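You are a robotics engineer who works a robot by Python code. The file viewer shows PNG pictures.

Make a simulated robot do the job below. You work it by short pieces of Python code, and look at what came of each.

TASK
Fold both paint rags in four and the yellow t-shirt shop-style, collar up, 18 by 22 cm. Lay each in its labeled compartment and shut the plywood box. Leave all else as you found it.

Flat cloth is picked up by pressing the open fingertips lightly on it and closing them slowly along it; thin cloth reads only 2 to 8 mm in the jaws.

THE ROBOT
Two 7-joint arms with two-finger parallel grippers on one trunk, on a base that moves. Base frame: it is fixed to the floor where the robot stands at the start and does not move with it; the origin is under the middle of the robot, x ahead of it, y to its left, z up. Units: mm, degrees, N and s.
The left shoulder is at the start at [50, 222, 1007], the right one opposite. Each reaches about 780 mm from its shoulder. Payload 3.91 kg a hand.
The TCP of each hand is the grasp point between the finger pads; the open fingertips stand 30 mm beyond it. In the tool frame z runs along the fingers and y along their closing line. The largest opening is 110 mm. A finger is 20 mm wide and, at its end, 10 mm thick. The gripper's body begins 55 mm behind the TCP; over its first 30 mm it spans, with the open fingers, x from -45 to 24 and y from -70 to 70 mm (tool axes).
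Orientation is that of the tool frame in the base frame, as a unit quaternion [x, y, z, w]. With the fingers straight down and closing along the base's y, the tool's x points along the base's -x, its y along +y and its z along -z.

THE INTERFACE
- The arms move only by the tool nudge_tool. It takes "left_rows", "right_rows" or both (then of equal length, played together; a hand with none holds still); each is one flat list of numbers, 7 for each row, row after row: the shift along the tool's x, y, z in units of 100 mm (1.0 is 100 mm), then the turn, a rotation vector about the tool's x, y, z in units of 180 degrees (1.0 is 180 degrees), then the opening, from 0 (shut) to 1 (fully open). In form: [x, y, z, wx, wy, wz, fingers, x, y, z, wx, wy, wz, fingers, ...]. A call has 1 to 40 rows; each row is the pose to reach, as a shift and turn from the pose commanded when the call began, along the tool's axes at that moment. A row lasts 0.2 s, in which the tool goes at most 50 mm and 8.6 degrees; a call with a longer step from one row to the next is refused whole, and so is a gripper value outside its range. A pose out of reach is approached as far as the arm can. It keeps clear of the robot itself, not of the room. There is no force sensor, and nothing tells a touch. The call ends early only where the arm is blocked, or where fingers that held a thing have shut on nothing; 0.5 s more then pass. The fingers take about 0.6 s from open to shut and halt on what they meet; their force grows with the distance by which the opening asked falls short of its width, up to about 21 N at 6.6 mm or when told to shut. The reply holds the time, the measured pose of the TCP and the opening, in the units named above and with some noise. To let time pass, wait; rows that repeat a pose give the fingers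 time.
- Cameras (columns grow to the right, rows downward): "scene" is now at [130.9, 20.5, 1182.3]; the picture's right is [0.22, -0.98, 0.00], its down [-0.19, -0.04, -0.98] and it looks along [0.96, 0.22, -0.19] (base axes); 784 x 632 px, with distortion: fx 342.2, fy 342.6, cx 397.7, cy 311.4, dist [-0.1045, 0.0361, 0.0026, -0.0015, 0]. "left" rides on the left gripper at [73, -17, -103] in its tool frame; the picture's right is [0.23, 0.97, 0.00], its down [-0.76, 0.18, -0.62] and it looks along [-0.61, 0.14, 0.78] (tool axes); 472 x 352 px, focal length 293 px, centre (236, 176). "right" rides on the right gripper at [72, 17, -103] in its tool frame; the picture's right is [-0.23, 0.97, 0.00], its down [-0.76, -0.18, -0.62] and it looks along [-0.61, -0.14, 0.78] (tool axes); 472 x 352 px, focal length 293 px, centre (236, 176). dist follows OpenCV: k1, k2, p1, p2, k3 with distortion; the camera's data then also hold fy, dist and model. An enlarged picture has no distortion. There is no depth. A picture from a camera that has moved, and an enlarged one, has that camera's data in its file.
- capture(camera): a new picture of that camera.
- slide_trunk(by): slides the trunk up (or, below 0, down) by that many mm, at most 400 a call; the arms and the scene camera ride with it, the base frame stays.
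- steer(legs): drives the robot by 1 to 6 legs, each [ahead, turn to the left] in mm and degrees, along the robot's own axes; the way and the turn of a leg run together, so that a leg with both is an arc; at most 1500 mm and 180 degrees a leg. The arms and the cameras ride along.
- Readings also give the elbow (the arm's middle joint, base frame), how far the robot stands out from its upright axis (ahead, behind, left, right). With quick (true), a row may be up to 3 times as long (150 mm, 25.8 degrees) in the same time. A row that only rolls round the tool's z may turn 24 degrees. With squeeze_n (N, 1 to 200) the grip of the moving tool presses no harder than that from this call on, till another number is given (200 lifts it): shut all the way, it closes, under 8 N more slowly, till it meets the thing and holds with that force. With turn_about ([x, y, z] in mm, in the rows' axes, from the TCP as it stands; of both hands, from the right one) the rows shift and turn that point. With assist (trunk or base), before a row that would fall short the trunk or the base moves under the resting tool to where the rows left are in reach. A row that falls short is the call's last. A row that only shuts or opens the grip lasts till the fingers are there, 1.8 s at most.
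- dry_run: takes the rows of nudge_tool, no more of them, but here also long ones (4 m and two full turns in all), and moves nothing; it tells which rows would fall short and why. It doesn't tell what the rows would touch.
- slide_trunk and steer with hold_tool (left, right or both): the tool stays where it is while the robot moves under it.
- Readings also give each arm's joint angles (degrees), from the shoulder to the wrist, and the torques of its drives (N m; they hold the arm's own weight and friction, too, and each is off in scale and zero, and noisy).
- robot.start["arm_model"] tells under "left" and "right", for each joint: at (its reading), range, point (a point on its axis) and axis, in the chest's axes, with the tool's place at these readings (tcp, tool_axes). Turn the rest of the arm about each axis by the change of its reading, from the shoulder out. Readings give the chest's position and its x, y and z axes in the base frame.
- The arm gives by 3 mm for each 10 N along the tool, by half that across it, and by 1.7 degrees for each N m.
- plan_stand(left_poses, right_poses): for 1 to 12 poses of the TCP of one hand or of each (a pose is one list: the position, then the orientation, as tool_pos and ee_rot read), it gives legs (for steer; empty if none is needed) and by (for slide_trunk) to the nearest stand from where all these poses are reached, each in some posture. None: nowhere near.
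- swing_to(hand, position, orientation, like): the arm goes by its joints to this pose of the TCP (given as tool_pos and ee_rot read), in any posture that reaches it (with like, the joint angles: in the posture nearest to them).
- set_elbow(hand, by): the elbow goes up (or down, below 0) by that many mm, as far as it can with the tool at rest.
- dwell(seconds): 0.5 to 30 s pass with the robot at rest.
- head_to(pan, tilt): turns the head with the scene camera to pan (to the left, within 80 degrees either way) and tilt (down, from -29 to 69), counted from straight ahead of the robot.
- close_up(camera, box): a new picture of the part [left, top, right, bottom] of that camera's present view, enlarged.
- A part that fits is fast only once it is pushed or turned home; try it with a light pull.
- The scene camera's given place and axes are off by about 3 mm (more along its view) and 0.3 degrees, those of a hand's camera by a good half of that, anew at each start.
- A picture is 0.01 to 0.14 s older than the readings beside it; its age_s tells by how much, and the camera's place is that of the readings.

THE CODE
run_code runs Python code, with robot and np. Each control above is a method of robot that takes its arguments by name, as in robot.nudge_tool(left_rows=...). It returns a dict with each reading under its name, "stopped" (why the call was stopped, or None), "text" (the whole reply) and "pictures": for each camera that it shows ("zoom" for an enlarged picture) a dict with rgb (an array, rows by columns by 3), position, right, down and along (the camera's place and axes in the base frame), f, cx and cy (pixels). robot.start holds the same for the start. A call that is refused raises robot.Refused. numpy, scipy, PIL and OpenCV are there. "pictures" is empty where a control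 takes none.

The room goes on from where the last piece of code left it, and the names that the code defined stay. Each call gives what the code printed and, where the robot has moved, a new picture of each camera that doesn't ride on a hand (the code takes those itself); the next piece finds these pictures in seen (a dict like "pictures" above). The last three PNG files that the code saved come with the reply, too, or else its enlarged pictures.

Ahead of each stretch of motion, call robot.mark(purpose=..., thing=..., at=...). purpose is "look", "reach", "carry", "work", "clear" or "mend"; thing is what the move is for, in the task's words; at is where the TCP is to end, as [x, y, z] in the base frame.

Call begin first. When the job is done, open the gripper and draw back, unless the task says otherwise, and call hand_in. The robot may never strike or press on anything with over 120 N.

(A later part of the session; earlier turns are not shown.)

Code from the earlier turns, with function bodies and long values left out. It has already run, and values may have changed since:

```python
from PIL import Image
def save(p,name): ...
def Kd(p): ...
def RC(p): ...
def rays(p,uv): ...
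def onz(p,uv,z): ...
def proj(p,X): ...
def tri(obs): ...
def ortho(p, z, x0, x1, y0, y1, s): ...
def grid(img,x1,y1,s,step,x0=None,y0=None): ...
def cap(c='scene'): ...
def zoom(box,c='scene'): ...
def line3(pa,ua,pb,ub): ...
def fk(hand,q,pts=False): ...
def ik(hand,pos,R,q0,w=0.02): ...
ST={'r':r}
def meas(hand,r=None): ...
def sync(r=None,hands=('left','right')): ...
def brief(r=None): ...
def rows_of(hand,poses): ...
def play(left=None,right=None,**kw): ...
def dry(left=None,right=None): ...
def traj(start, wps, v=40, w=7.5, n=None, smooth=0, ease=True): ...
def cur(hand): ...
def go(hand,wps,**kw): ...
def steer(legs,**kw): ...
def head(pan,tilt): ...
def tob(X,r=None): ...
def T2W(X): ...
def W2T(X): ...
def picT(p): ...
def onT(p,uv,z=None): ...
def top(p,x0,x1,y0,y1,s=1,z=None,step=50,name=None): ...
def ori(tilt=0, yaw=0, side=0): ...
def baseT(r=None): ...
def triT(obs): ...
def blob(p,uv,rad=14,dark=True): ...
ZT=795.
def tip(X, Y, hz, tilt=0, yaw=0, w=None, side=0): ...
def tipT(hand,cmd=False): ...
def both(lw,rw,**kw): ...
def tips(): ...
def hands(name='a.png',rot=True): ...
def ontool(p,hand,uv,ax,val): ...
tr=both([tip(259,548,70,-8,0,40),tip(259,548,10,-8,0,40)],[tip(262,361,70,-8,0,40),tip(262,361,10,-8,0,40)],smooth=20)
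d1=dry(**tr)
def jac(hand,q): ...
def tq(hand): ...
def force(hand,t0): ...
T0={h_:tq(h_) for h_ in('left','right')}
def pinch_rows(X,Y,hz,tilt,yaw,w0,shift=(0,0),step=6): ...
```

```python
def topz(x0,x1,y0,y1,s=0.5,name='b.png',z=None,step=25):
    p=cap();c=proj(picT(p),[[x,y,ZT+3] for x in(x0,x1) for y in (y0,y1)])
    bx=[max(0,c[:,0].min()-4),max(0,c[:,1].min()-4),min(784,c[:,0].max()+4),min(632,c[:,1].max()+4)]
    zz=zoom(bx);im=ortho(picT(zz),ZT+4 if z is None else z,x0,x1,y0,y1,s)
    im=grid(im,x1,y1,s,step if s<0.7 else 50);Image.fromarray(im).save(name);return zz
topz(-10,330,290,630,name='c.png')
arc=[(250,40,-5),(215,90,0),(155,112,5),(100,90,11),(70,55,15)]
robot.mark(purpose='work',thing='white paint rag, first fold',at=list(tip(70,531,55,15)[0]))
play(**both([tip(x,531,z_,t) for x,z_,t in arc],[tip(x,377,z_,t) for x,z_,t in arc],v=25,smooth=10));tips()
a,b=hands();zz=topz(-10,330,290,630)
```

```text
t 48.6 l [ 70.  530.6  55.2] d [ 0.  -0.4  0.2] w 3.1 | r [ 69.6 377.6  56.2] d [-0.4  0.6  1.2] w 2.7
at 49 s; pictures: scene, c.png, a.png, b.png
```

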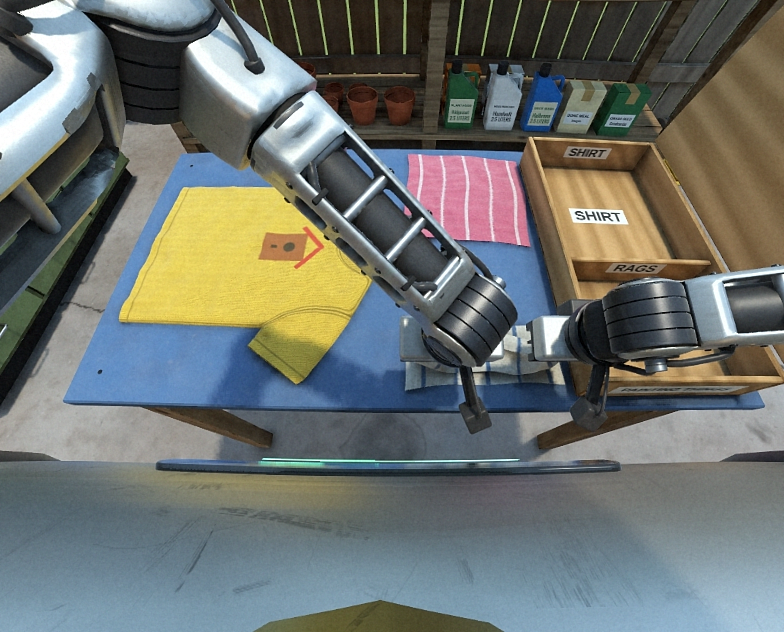

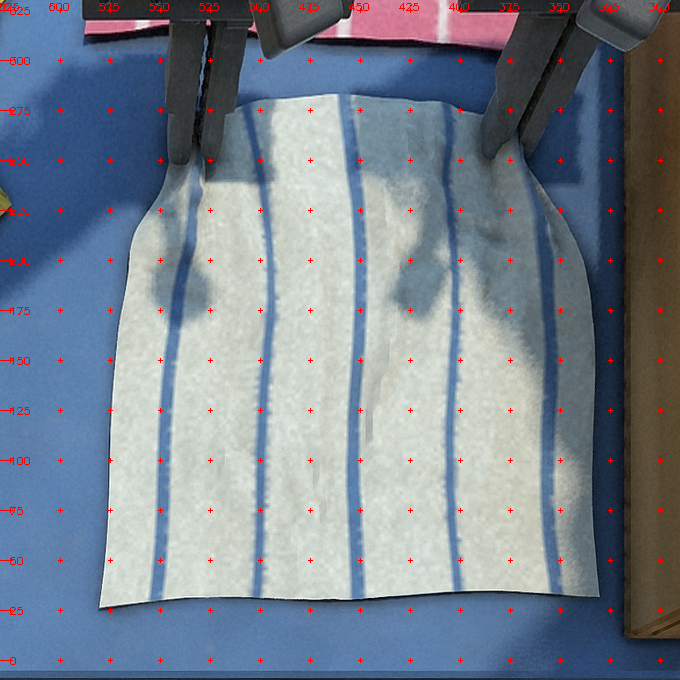

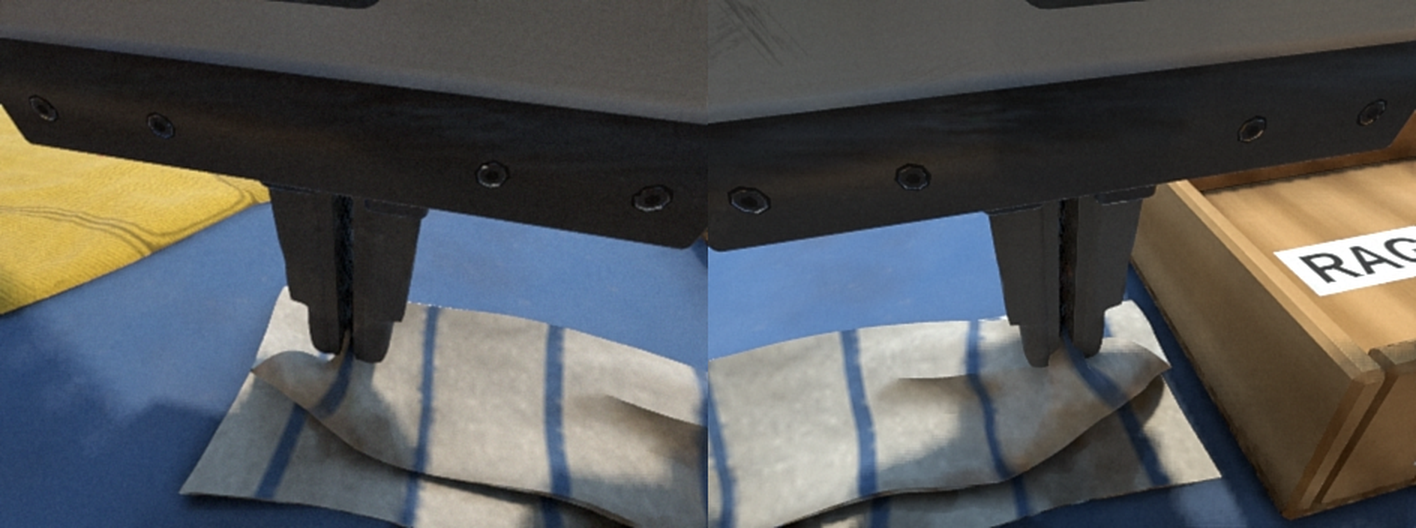

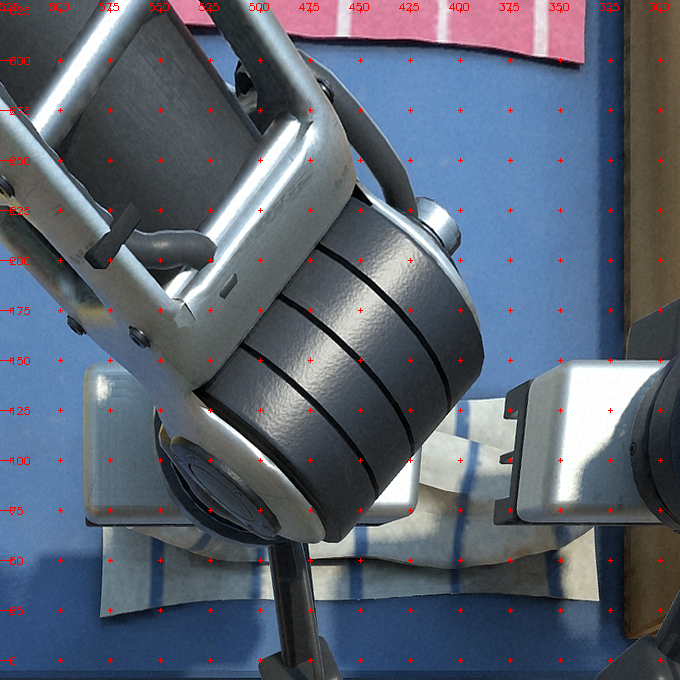

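```python
robot.mark(purpose='mend',thing='white paint rag, first fold',at=list(tip(185,531,250,-5)[0]))
arc=[(110,165,3),(190,255,-5)]
tr=both([tip(x,532,z_,t) for x,z_,t in arc],[tip(x,376,z_,t) for x,z_,t in arc],v=30,smooth=15)
print(dry(**tr));play(**tr);tips()
a,b=hands();save(zoom([340,100,660,400]),'b.png')
```

```text
every row is in reach
t 51.0 l [190.  531.5 255.8] d [-0.  -0.5  0.8] w 3.1 | r [189.4 376.5 255.7] d [-0.6  0.5  0.7] w 2.7
at 52 s; pictures: scene, a.png, b.png
```

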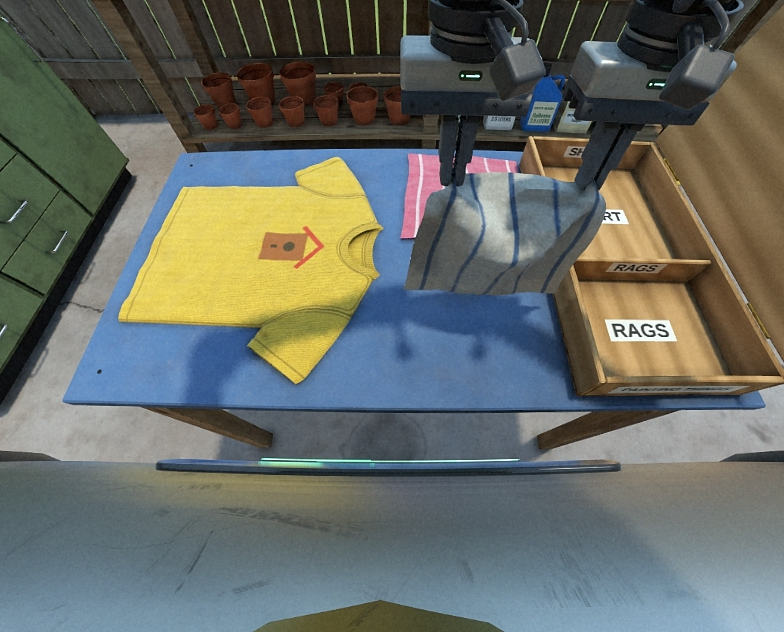

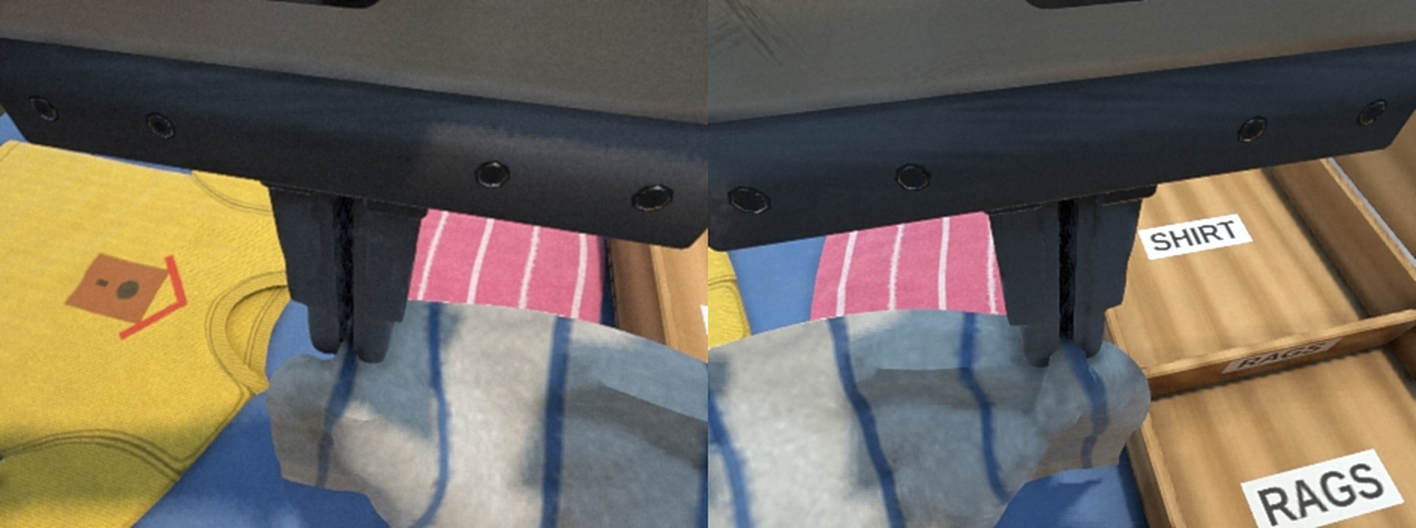

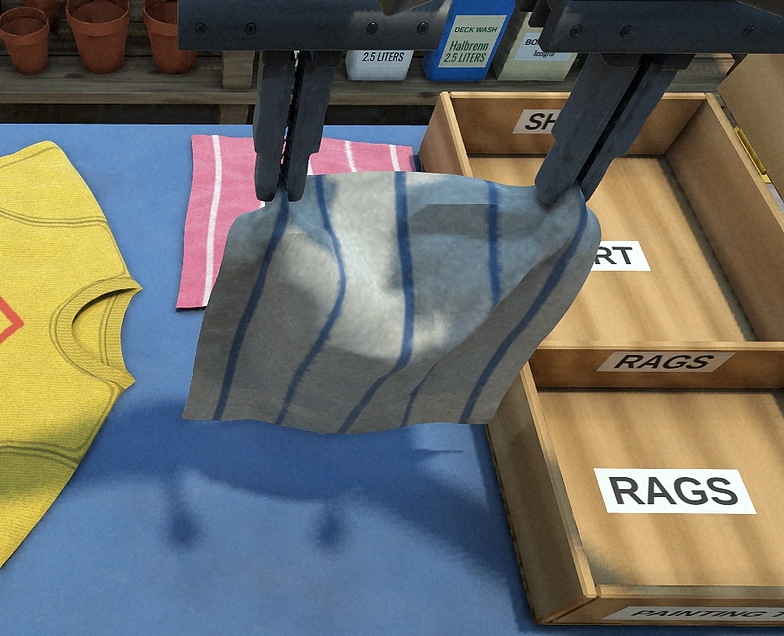

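```python
def onplane(p,uv,ax,val):
    p=picT(p);v_=rays(p,uv);o=p['position'];return o+v_*((val-o[ax])/v_[:,ax])[:,None]-[0,0,ZT]
zz=zoom([340,100,660,400])
for X in (160,180,200): print(onplane(zz,[(184,419),(335,434),(490,423)],0,X))
robot.mark(purpose='work',thing='white paint rag, first fold',at=list(tip(58,532,108,-8)[0]))
arc=[(170,228,-6),(55,108,-8)]
tr=both([tip(x,532,z_,t) for x,z_,t in arc],[tip(x,376,z_,t) for x,z_,t in arc],v=20,smooth=5)
d1=dry(**tr);print(d1)
if d1.startswith('every'):
    play(**tr);tips();a,b=hands();zz=topz(-10,330,290,630)
```

```text
[[160.  581.2  51.3]
 [160.  456.3  28.8]
 [160.  336.9  48.2]]
[[180.  580.6  17.9]
 [180.  446.6  -6.3]
 [180.  318.5  14.5]]
[[200.  579.9 -15.6]
 [200.  436.9 -41.4]
 [200.  300.1 -19.2]]
every row is in reach
t 56.1 l [ 55.1 531.6 108.1] d [ 0.1 -0.4  0.1] w 3.1 | r [ 55.4 376.  108.8] d [ 0.4 -0.   0.8] w 2.7
at 56 s; pictures: scene, a.png, b.png
```

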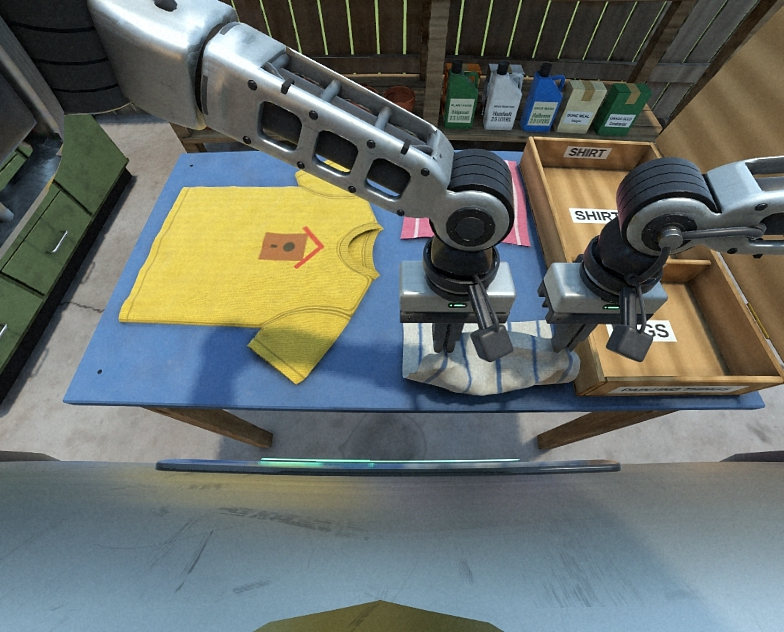

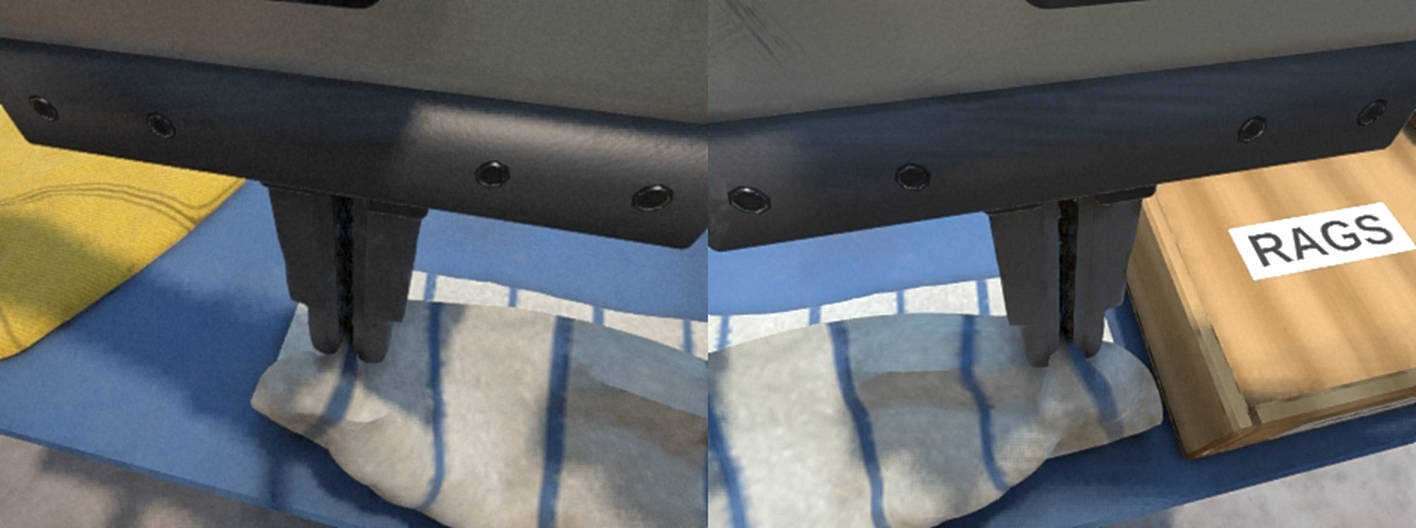

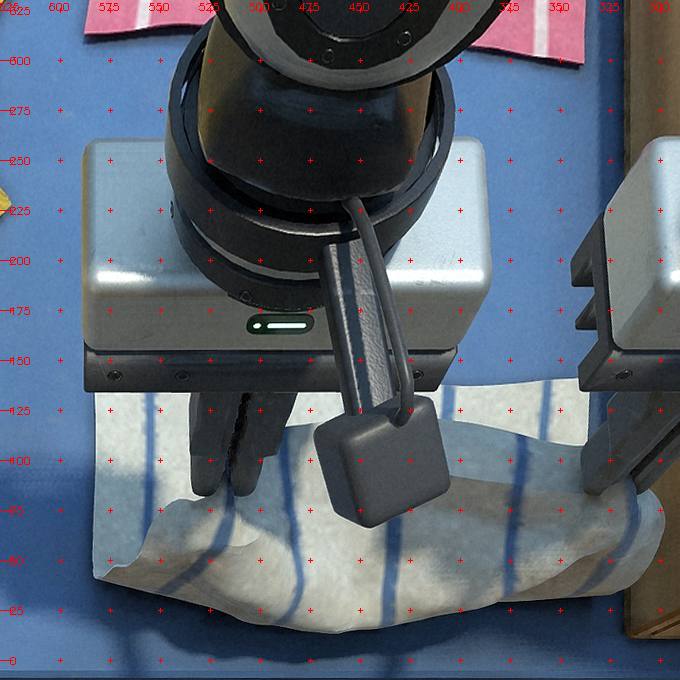

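```python
robot.mark(purpose='work',thing='white paint rag, first fold',at=list(tip(124,535,9,-8)[0]))
arc=[(112,32,-8),(124,13,-8)]
play(**both([tip(x,536,z_,t) for x,z_,t in arc],[tip(x,380,z_,t) for x,z_,t in arc],v=20,smooth=5));tips()
a,b=hands();zz=topz(-10,330,290,630)
```

```text
t 58.3 l [124.5 535.6  13.6] d [ 0.5 -0.4  0.6] w 3.1 | r [123.4 380.2  13. ] d [-0.6  0.2 -0. ] w 2.7
at 58 s; pictures: scene, a.png, b.png
```

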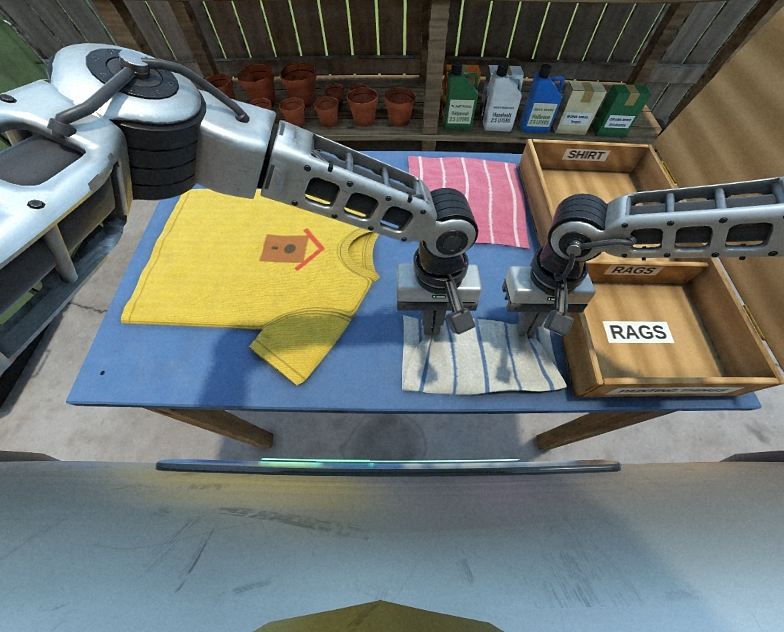

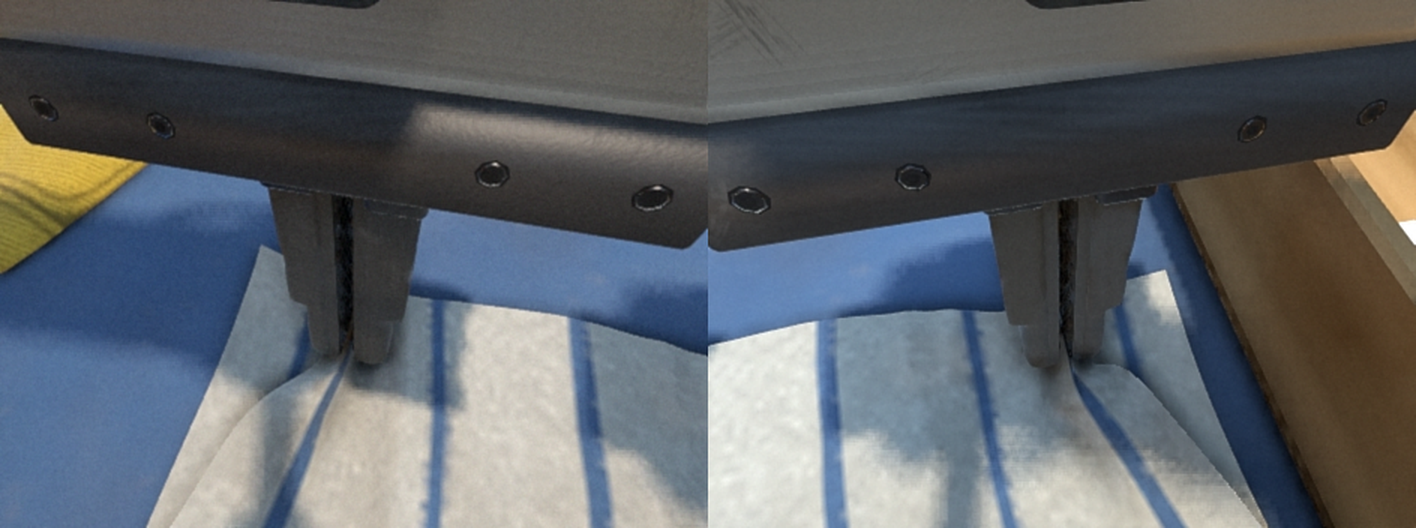

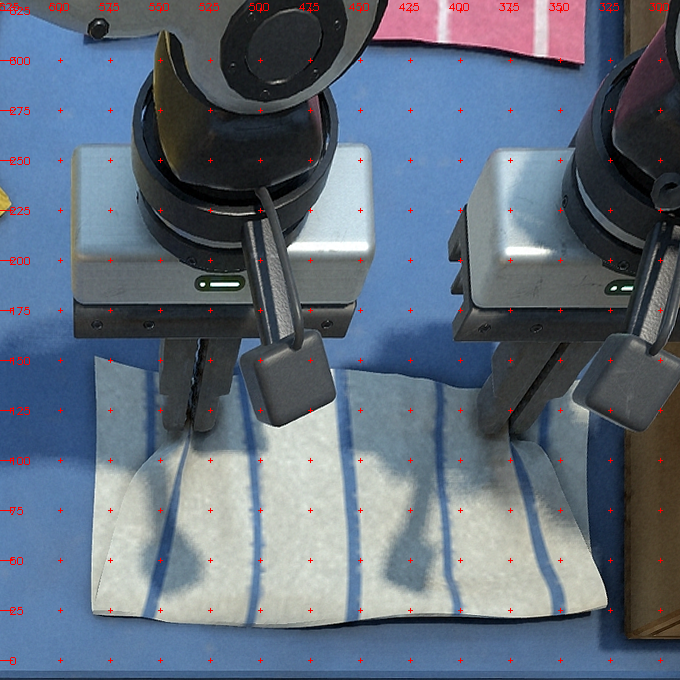

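```python
def spread_rows(X,Y,hz,tilt,yaw,w1,shift=(0,0)):
    ws=list(np.linspace(3,w1,5)[1:]);ws[0]=max(ws[0],13);out=[]
    for i,w_ in enumerate(ws):
        f=(0.5*(w_+ws[min(i+1,len(ws)-1)])-3)/(w1-3)
        out.append(tip(X+shift[0]*f,Y+shift[1]*f,hz,tilt,yaw,w_))
    return out
play(left=[tip(131,536,8,-8,0,0)],right=[tip(127,380,8,-8,0,0)]);tips()
robot.mark(purpose='clear',thing='white paint rag',at=list(tip(131,552,60,-8)[0]))
play(left=spread_rows(131,536,8,-8,0,40,(0,17)),right=spread_rows(127,380,8,-8,0,40,(0,-17)));tips()
hands('c.png')
play(**both([tip(131,553,30,-8),tip(190,560,90,-8)],[tip(127,363,30,-8),tip(190,385,90,-8)],smooth=10));tips()
a,b=hands();zz=topz(-10,330,290,630)
```

```text
t 58.9 l [130.8 535.6   9. ] d [-0.2 -0.4  1. ] w 3.1 | r [127.1 380.2   9.2] d [0.1 0.2 1.2] w 2.7
t 60.0 l [131.  552.7   8.9] d [-0.  -0.3  0.9] w 39.8 | r [127.1 363.9   9. ] d [0.1 0.9 1. ] w 40.5
t 61.9 l [189.8 560.   90.7] d [-0.2 -0.   0.7] w 39.8 | r [188.9 384.6  90.3] d [-1.1 -0.4  0.3] w 40.5
at 62 s; pictures: scene, c.png, a.png, b.png
```

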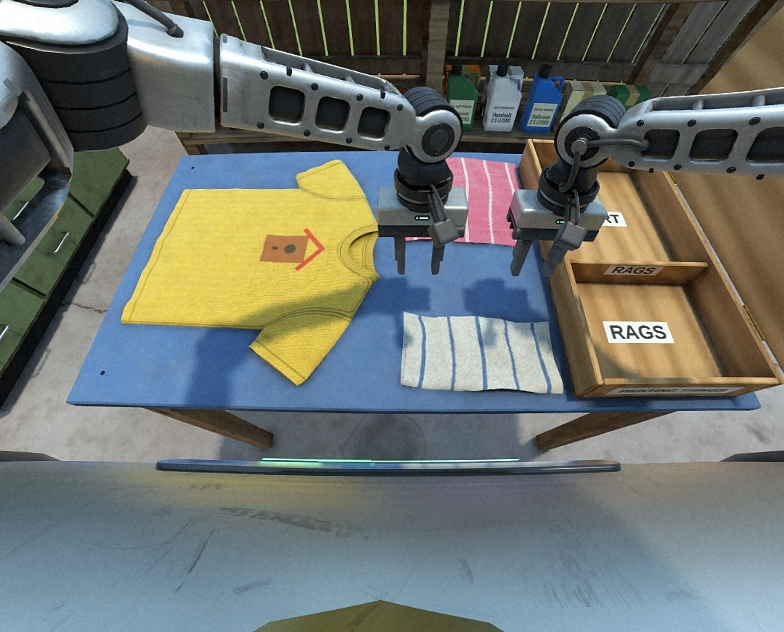

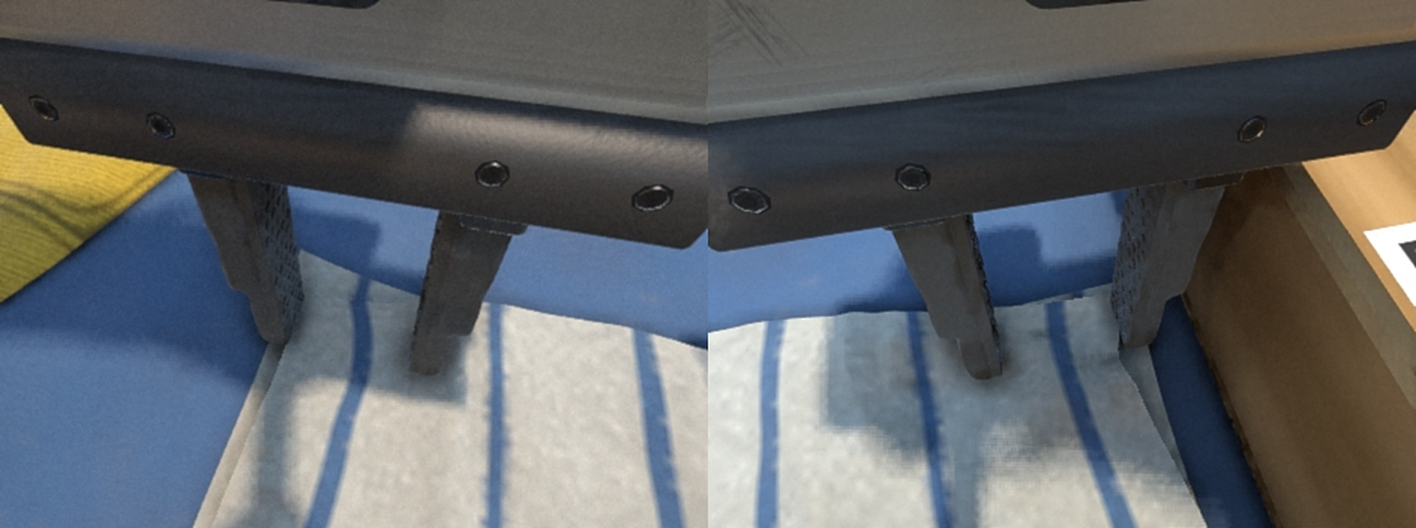

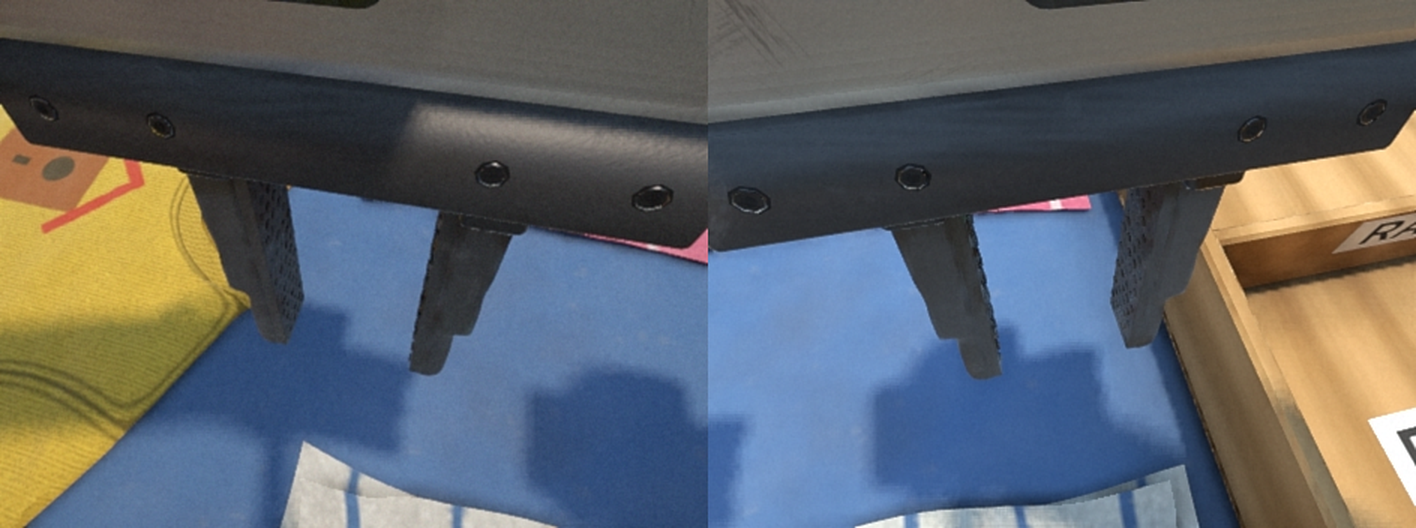

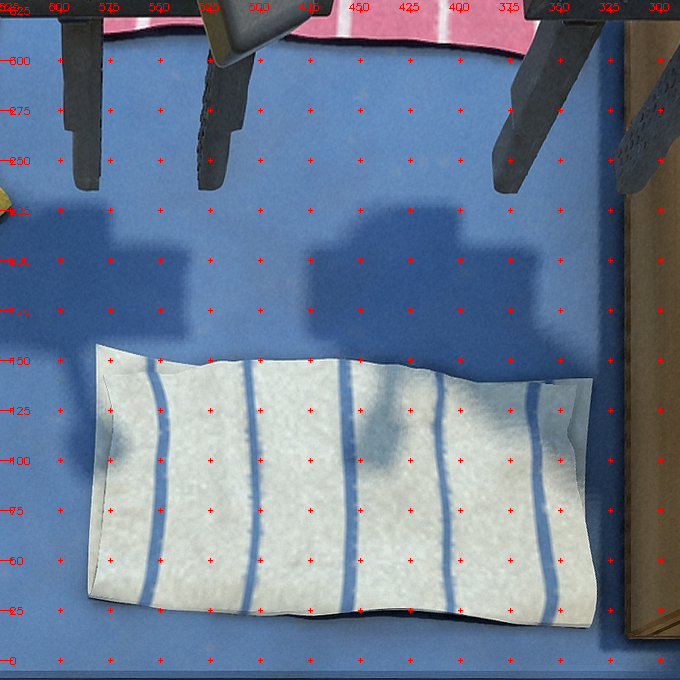

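```python
robot.mark(purpose='reach',thing='pink paint rag, near corners',at=list(tip(329,556,6,12)[0]))
tr=both([tip(325,556,55,12,-3,40),tip(329,556,12,12,-3,40)],[tip(313,367,55,12,-3,40),tip(318,367,12,12,-3,40)],smooth=15)
d1=dry(**tr);print(d1)
if d1.startswith('every'):
    play(**tr);tips();a,b=hands();zz=topz(280,620,290,630)
```

```text
every row is in reach
t 63.7 l [329.3 555.8  12.8] d [ 0.3 -0.2  0.8] w 39.8 | r [317.5 367.   12.1] d [-0.5 -0.   0.1] w 40.5
at 64 s; pictures: scene, a.png, b.png
```

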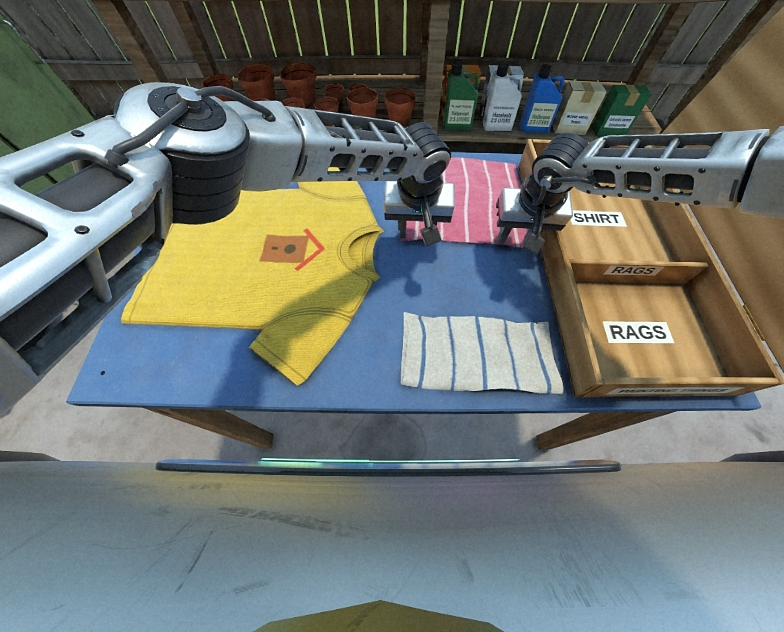

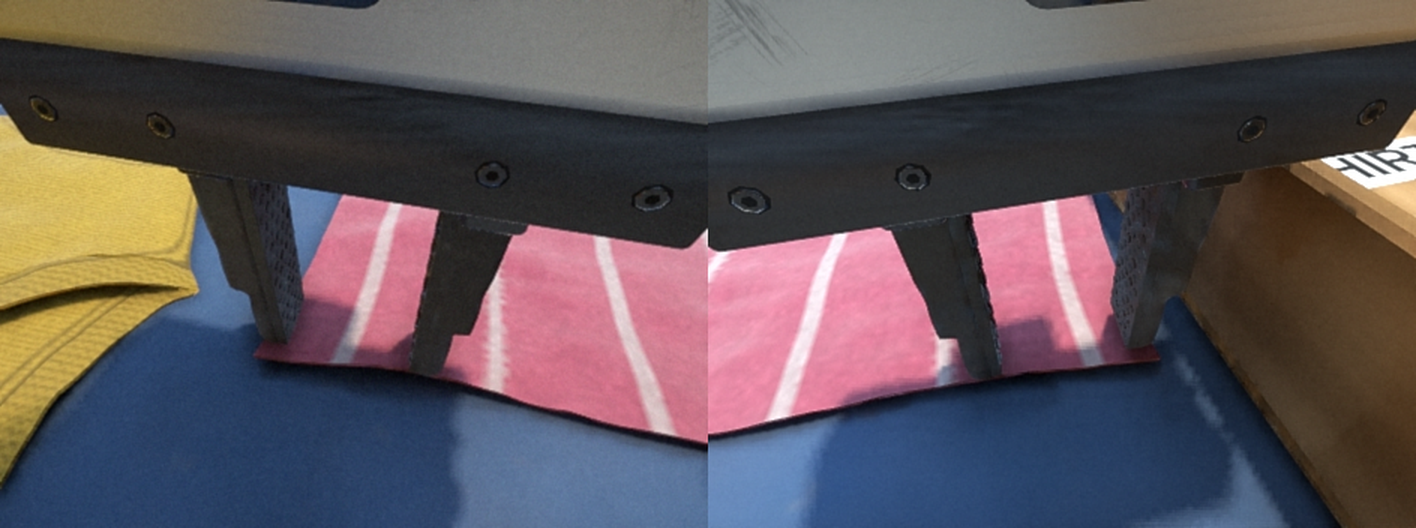

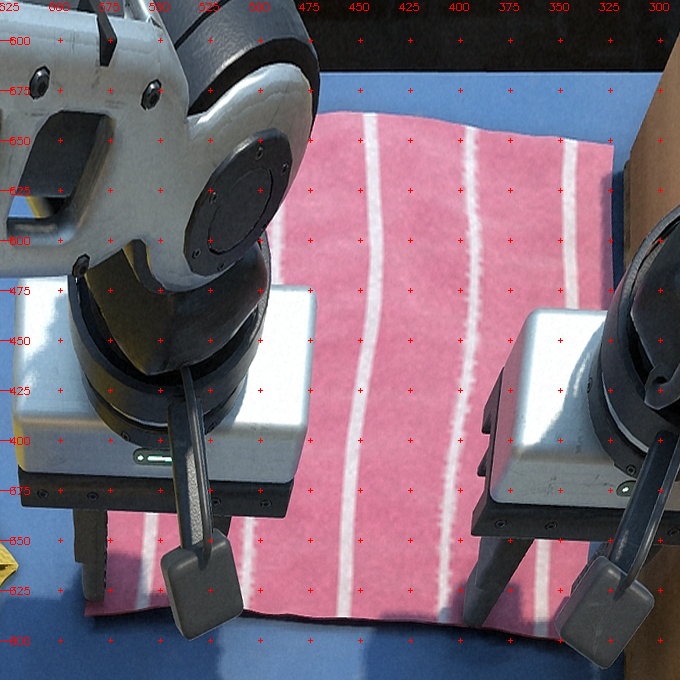

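```python
robot.mark(purpose='work',thing='pink paint rag, first fold',at=list(tip(205,536,255,12)[0]))
play(left=[tip(333,556,11,12,-3,40),tip(333,556,6.5,12,-3,40),tip(333,556,6.5,12,-3,40)]+pinch_rows(333,556,6.5,12,-3,40,(-1,-16)),
     right=[tip(322,367,11,12,-3,40),tip(322,367,6.5,12,-3,40),tip(322,367,6.5,12,-3,40)]+pinch_rows(322,367,6.5,12,-3,40,(1,16)));tips()
hands('c.png')
r=ST['r']
if min(r['left_gripper_width'],r['right_gripper_width'])>1.5:
    tr=both([tip(325,540,50,12,-3,0),tip(280,539,190,12,-1),tip(200,538,258,12,0)],[tip(316,383,50,12,-3,0),tip(277,382,190,12,-1),tip(200,381,258,12,0)],v=30,smooth=15)
    d1=dry(**tr);print(d1)
    if d1.startswith('every'):
        play(**tr);tips();a,b=hands();zz=zoom([340,100,660,400]);save(zz,'b.png')
```

```text
t 65.7 l [332.  539.6   8.7] d [ 0.  -0.4  2.2] w 2.7 | r [322.7 383.    8.6] d [-0.3 -0.   2.1] w 8.8
every row is in reach
t 68.6 l [199.8 538.  259.1] d [-0.2 -0.   1.1] w 2.7 | r [198.7 380.7 257.9] d [-1.3 -0.3 -0.1] w 8.8
at 70 s; pictures: scene, c.png, a.png, b.png
```

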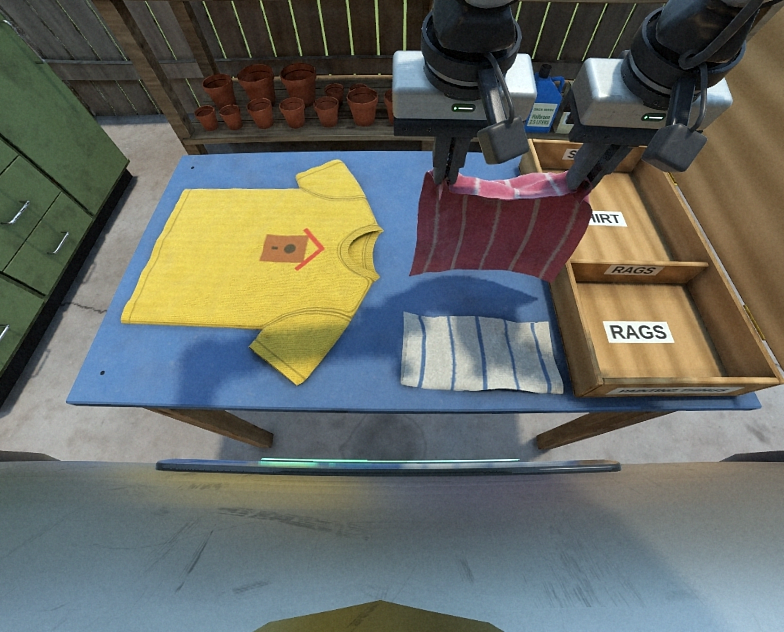

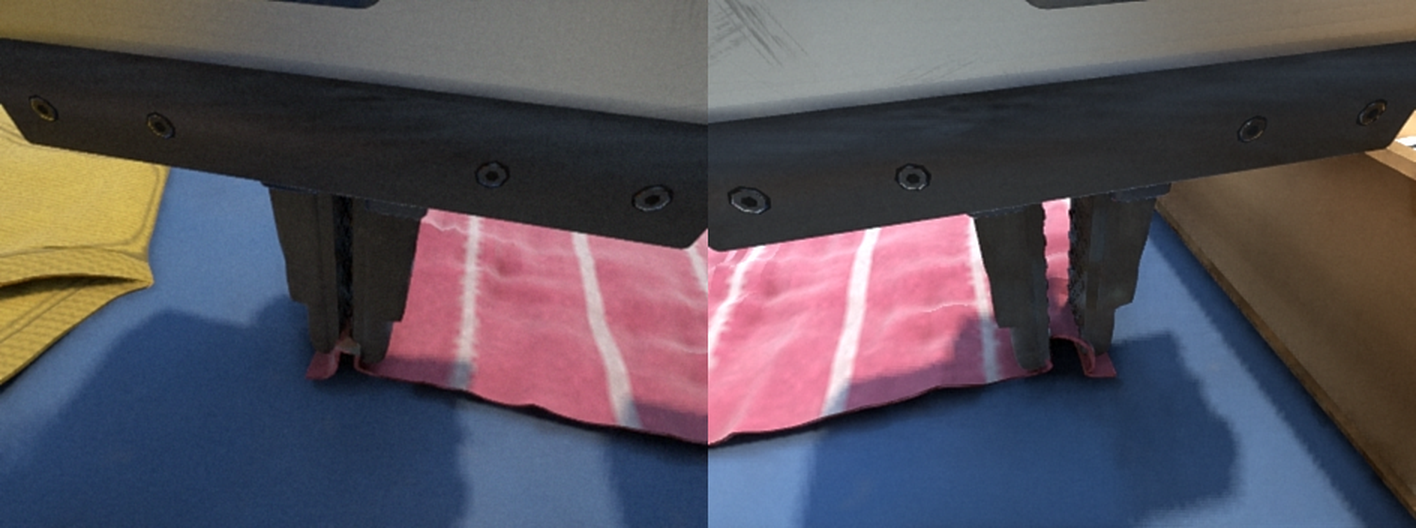

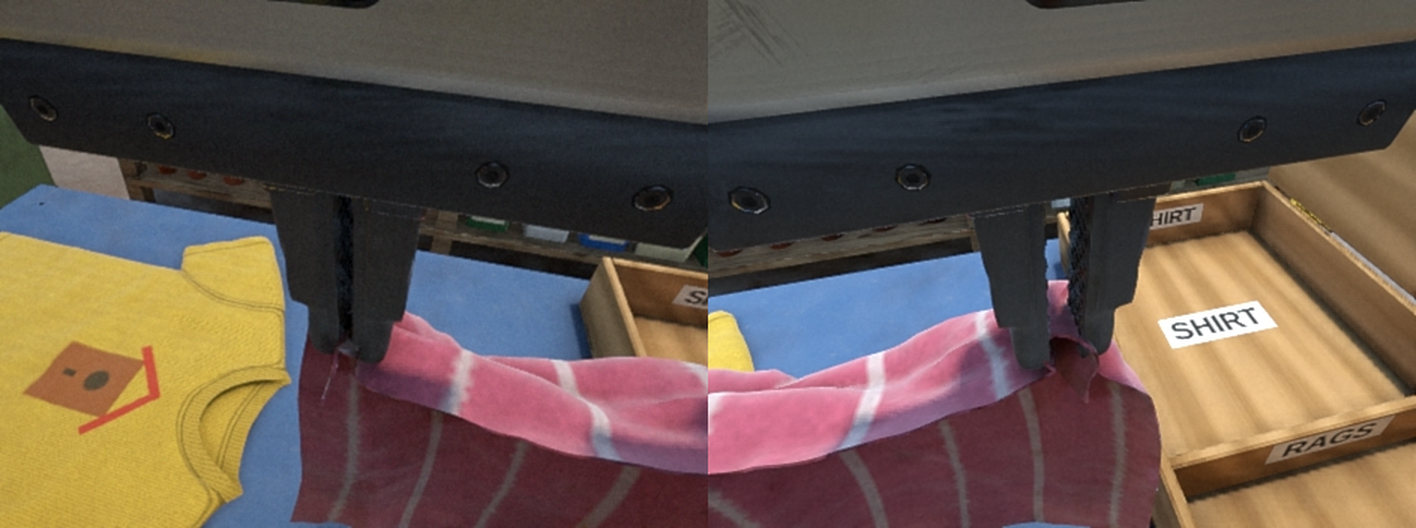

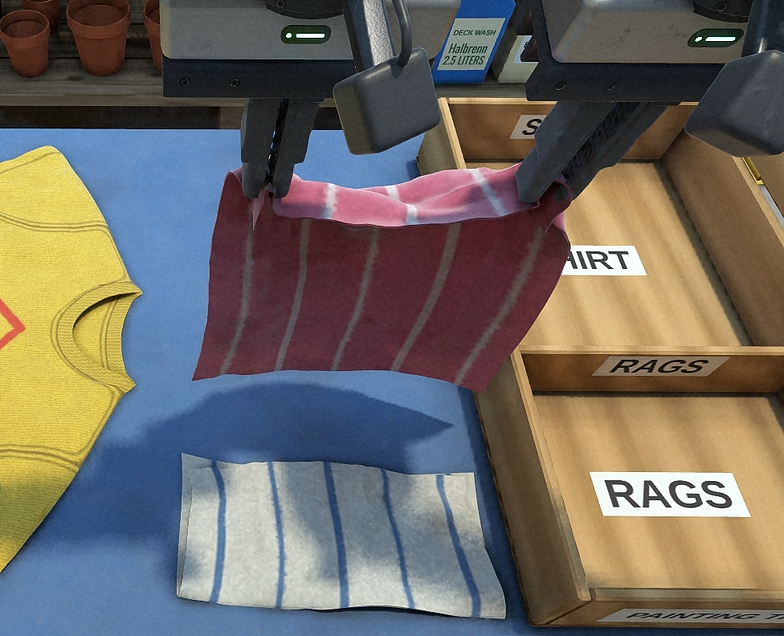

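```python
for X in (210,230): print(onplane(zz,[(193,379),(380,370),(483,391)],0,X))
arc=[(208,232,12),(325,110,12)]
tr=both([tip(x,541,z_,t) for x,z_,t in arc],[tip(x,380,z_,t) for x,z_,t in arc],v=20,smooth=5)
d1=dry(**tr);print(d1)
if d1.startswith('every'):
    play(**tr);tips();a,b=hands();zz=topz(120,460,290,630)
```

```text
[[210.  573.1  40.6]
 [210.  417.9  55.6]
 [210.  319.8  24.9]]
[[230.  572.1  11.2]
 [230.  407.3  27.1]
 [230.  303.2  -5.4]]
every row is in reach
t 73.0 l [324.7 541.  110.6] d [-0.3 -0.   0.6] w 2.7 | r [323.9 380.1 109.6] d [-1.1  0.1 -0.4] w 8.8
at 73 s; pictures: scene, a.png, b.png
```

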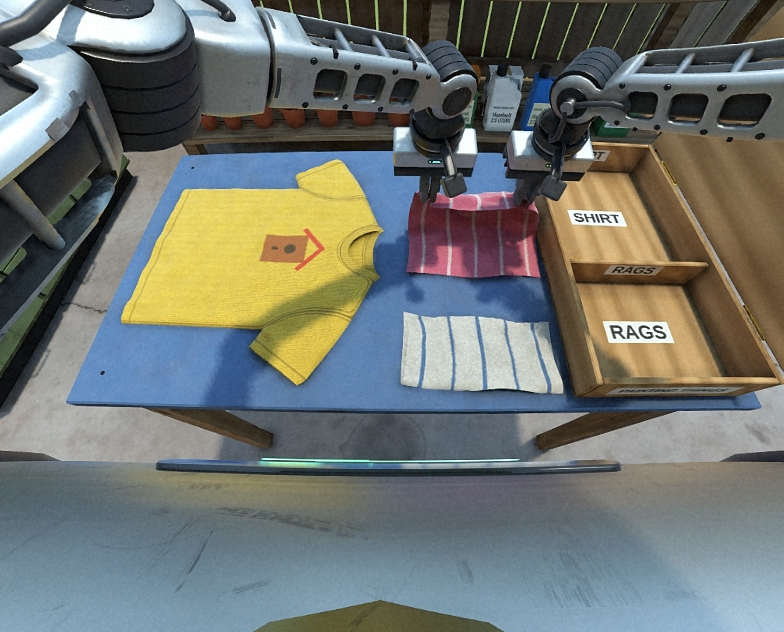

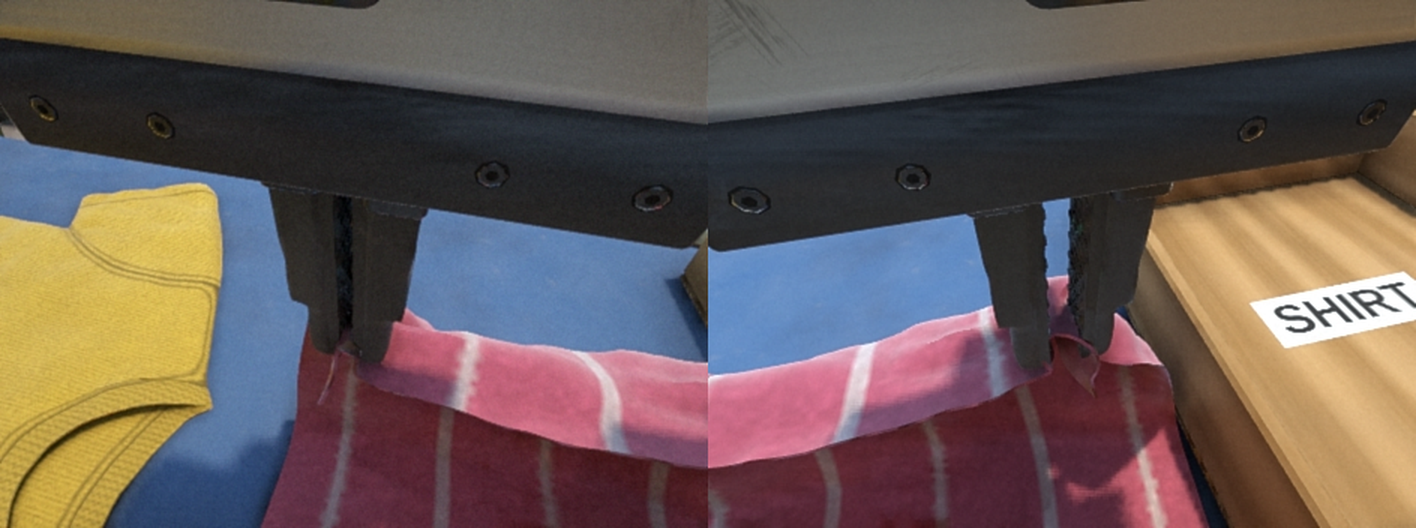

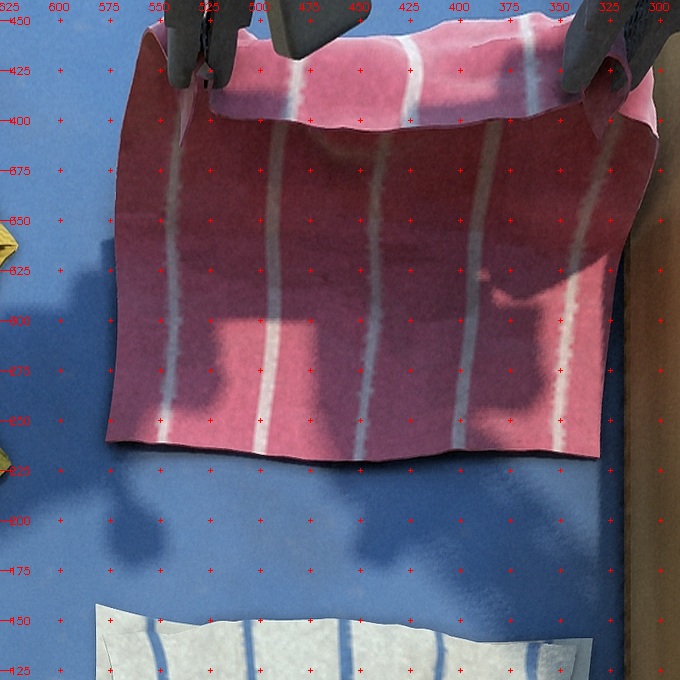

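```python
play(**both([tip(266,535,30,12,-2),tip(256,529,9,12,-2)],[tip(260,374,30,12,-2),tip(249,379,9,12,-2)],v=20,smooth=3));tips()
hands('c.png')
robot.mark(purpose='clear',thing='pink paint rag',at=list(tip(256,550,70,12)[0]))
play(left=spread_rows(256,529,8.5,12,-2,42,(1,22)),right=spread_rows(249,379,8.5,12,-2,42,(-1,-20)));tips()
tr=both([tip(257,551,35,12,-2),tip(215,590,110,6,-30,55)],[tip(248,359,35,12,-2),tip(230,350,110,6,0),tip(150,300,190,0,0)],smooth=10)
print(dry(**tr));play(**tr);brief()
zz=topz(0,400,290,630)
```

```text
t 75.1 l [256.2 528.7  10. ] d [ 0.2 -0.3  1. ] w 2.7 | r [248.5 379.    9.7] d [-0.5 -0.   0.7] w 8.8
t 76.2 l [257.5 551.2   9.9] d [0.5 0.2 1.4] w 41.8 | r [247.  359.7   9.6] d [-1.   0.7  1.1] w 41.8
every row is in reach
t 78.5 stopped None base [1237.0, 584.8, -83.7] chest z 1212.5 out [480.0, 290.0, 330.0, 560.0]
  left [1280.5  156.1  935.9] err [-0.  -0.   1.1] z [-0.04, -0.1, -0.99] y [0.91, -0.42, 0.0] w 54.7 q [98.0, 11.0, -117.0, 94.0, 92.0, -60.0, 51.0] el [1532.0, 272.0, 1247.0]
  right [ 983.8  190.  1015.4] err [-0.4  0.8  0.4] z [0.0, -0.0, -1.0] y [0.99, 0.1, 0.0] w 41.8 q [106.0, 71.0, -110.0, 121.0, -88.0, 83.0, -130.0] el [759.0, 369.0, 1238.0]
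at 79 s; pictures: scene, c.png, b.png
```

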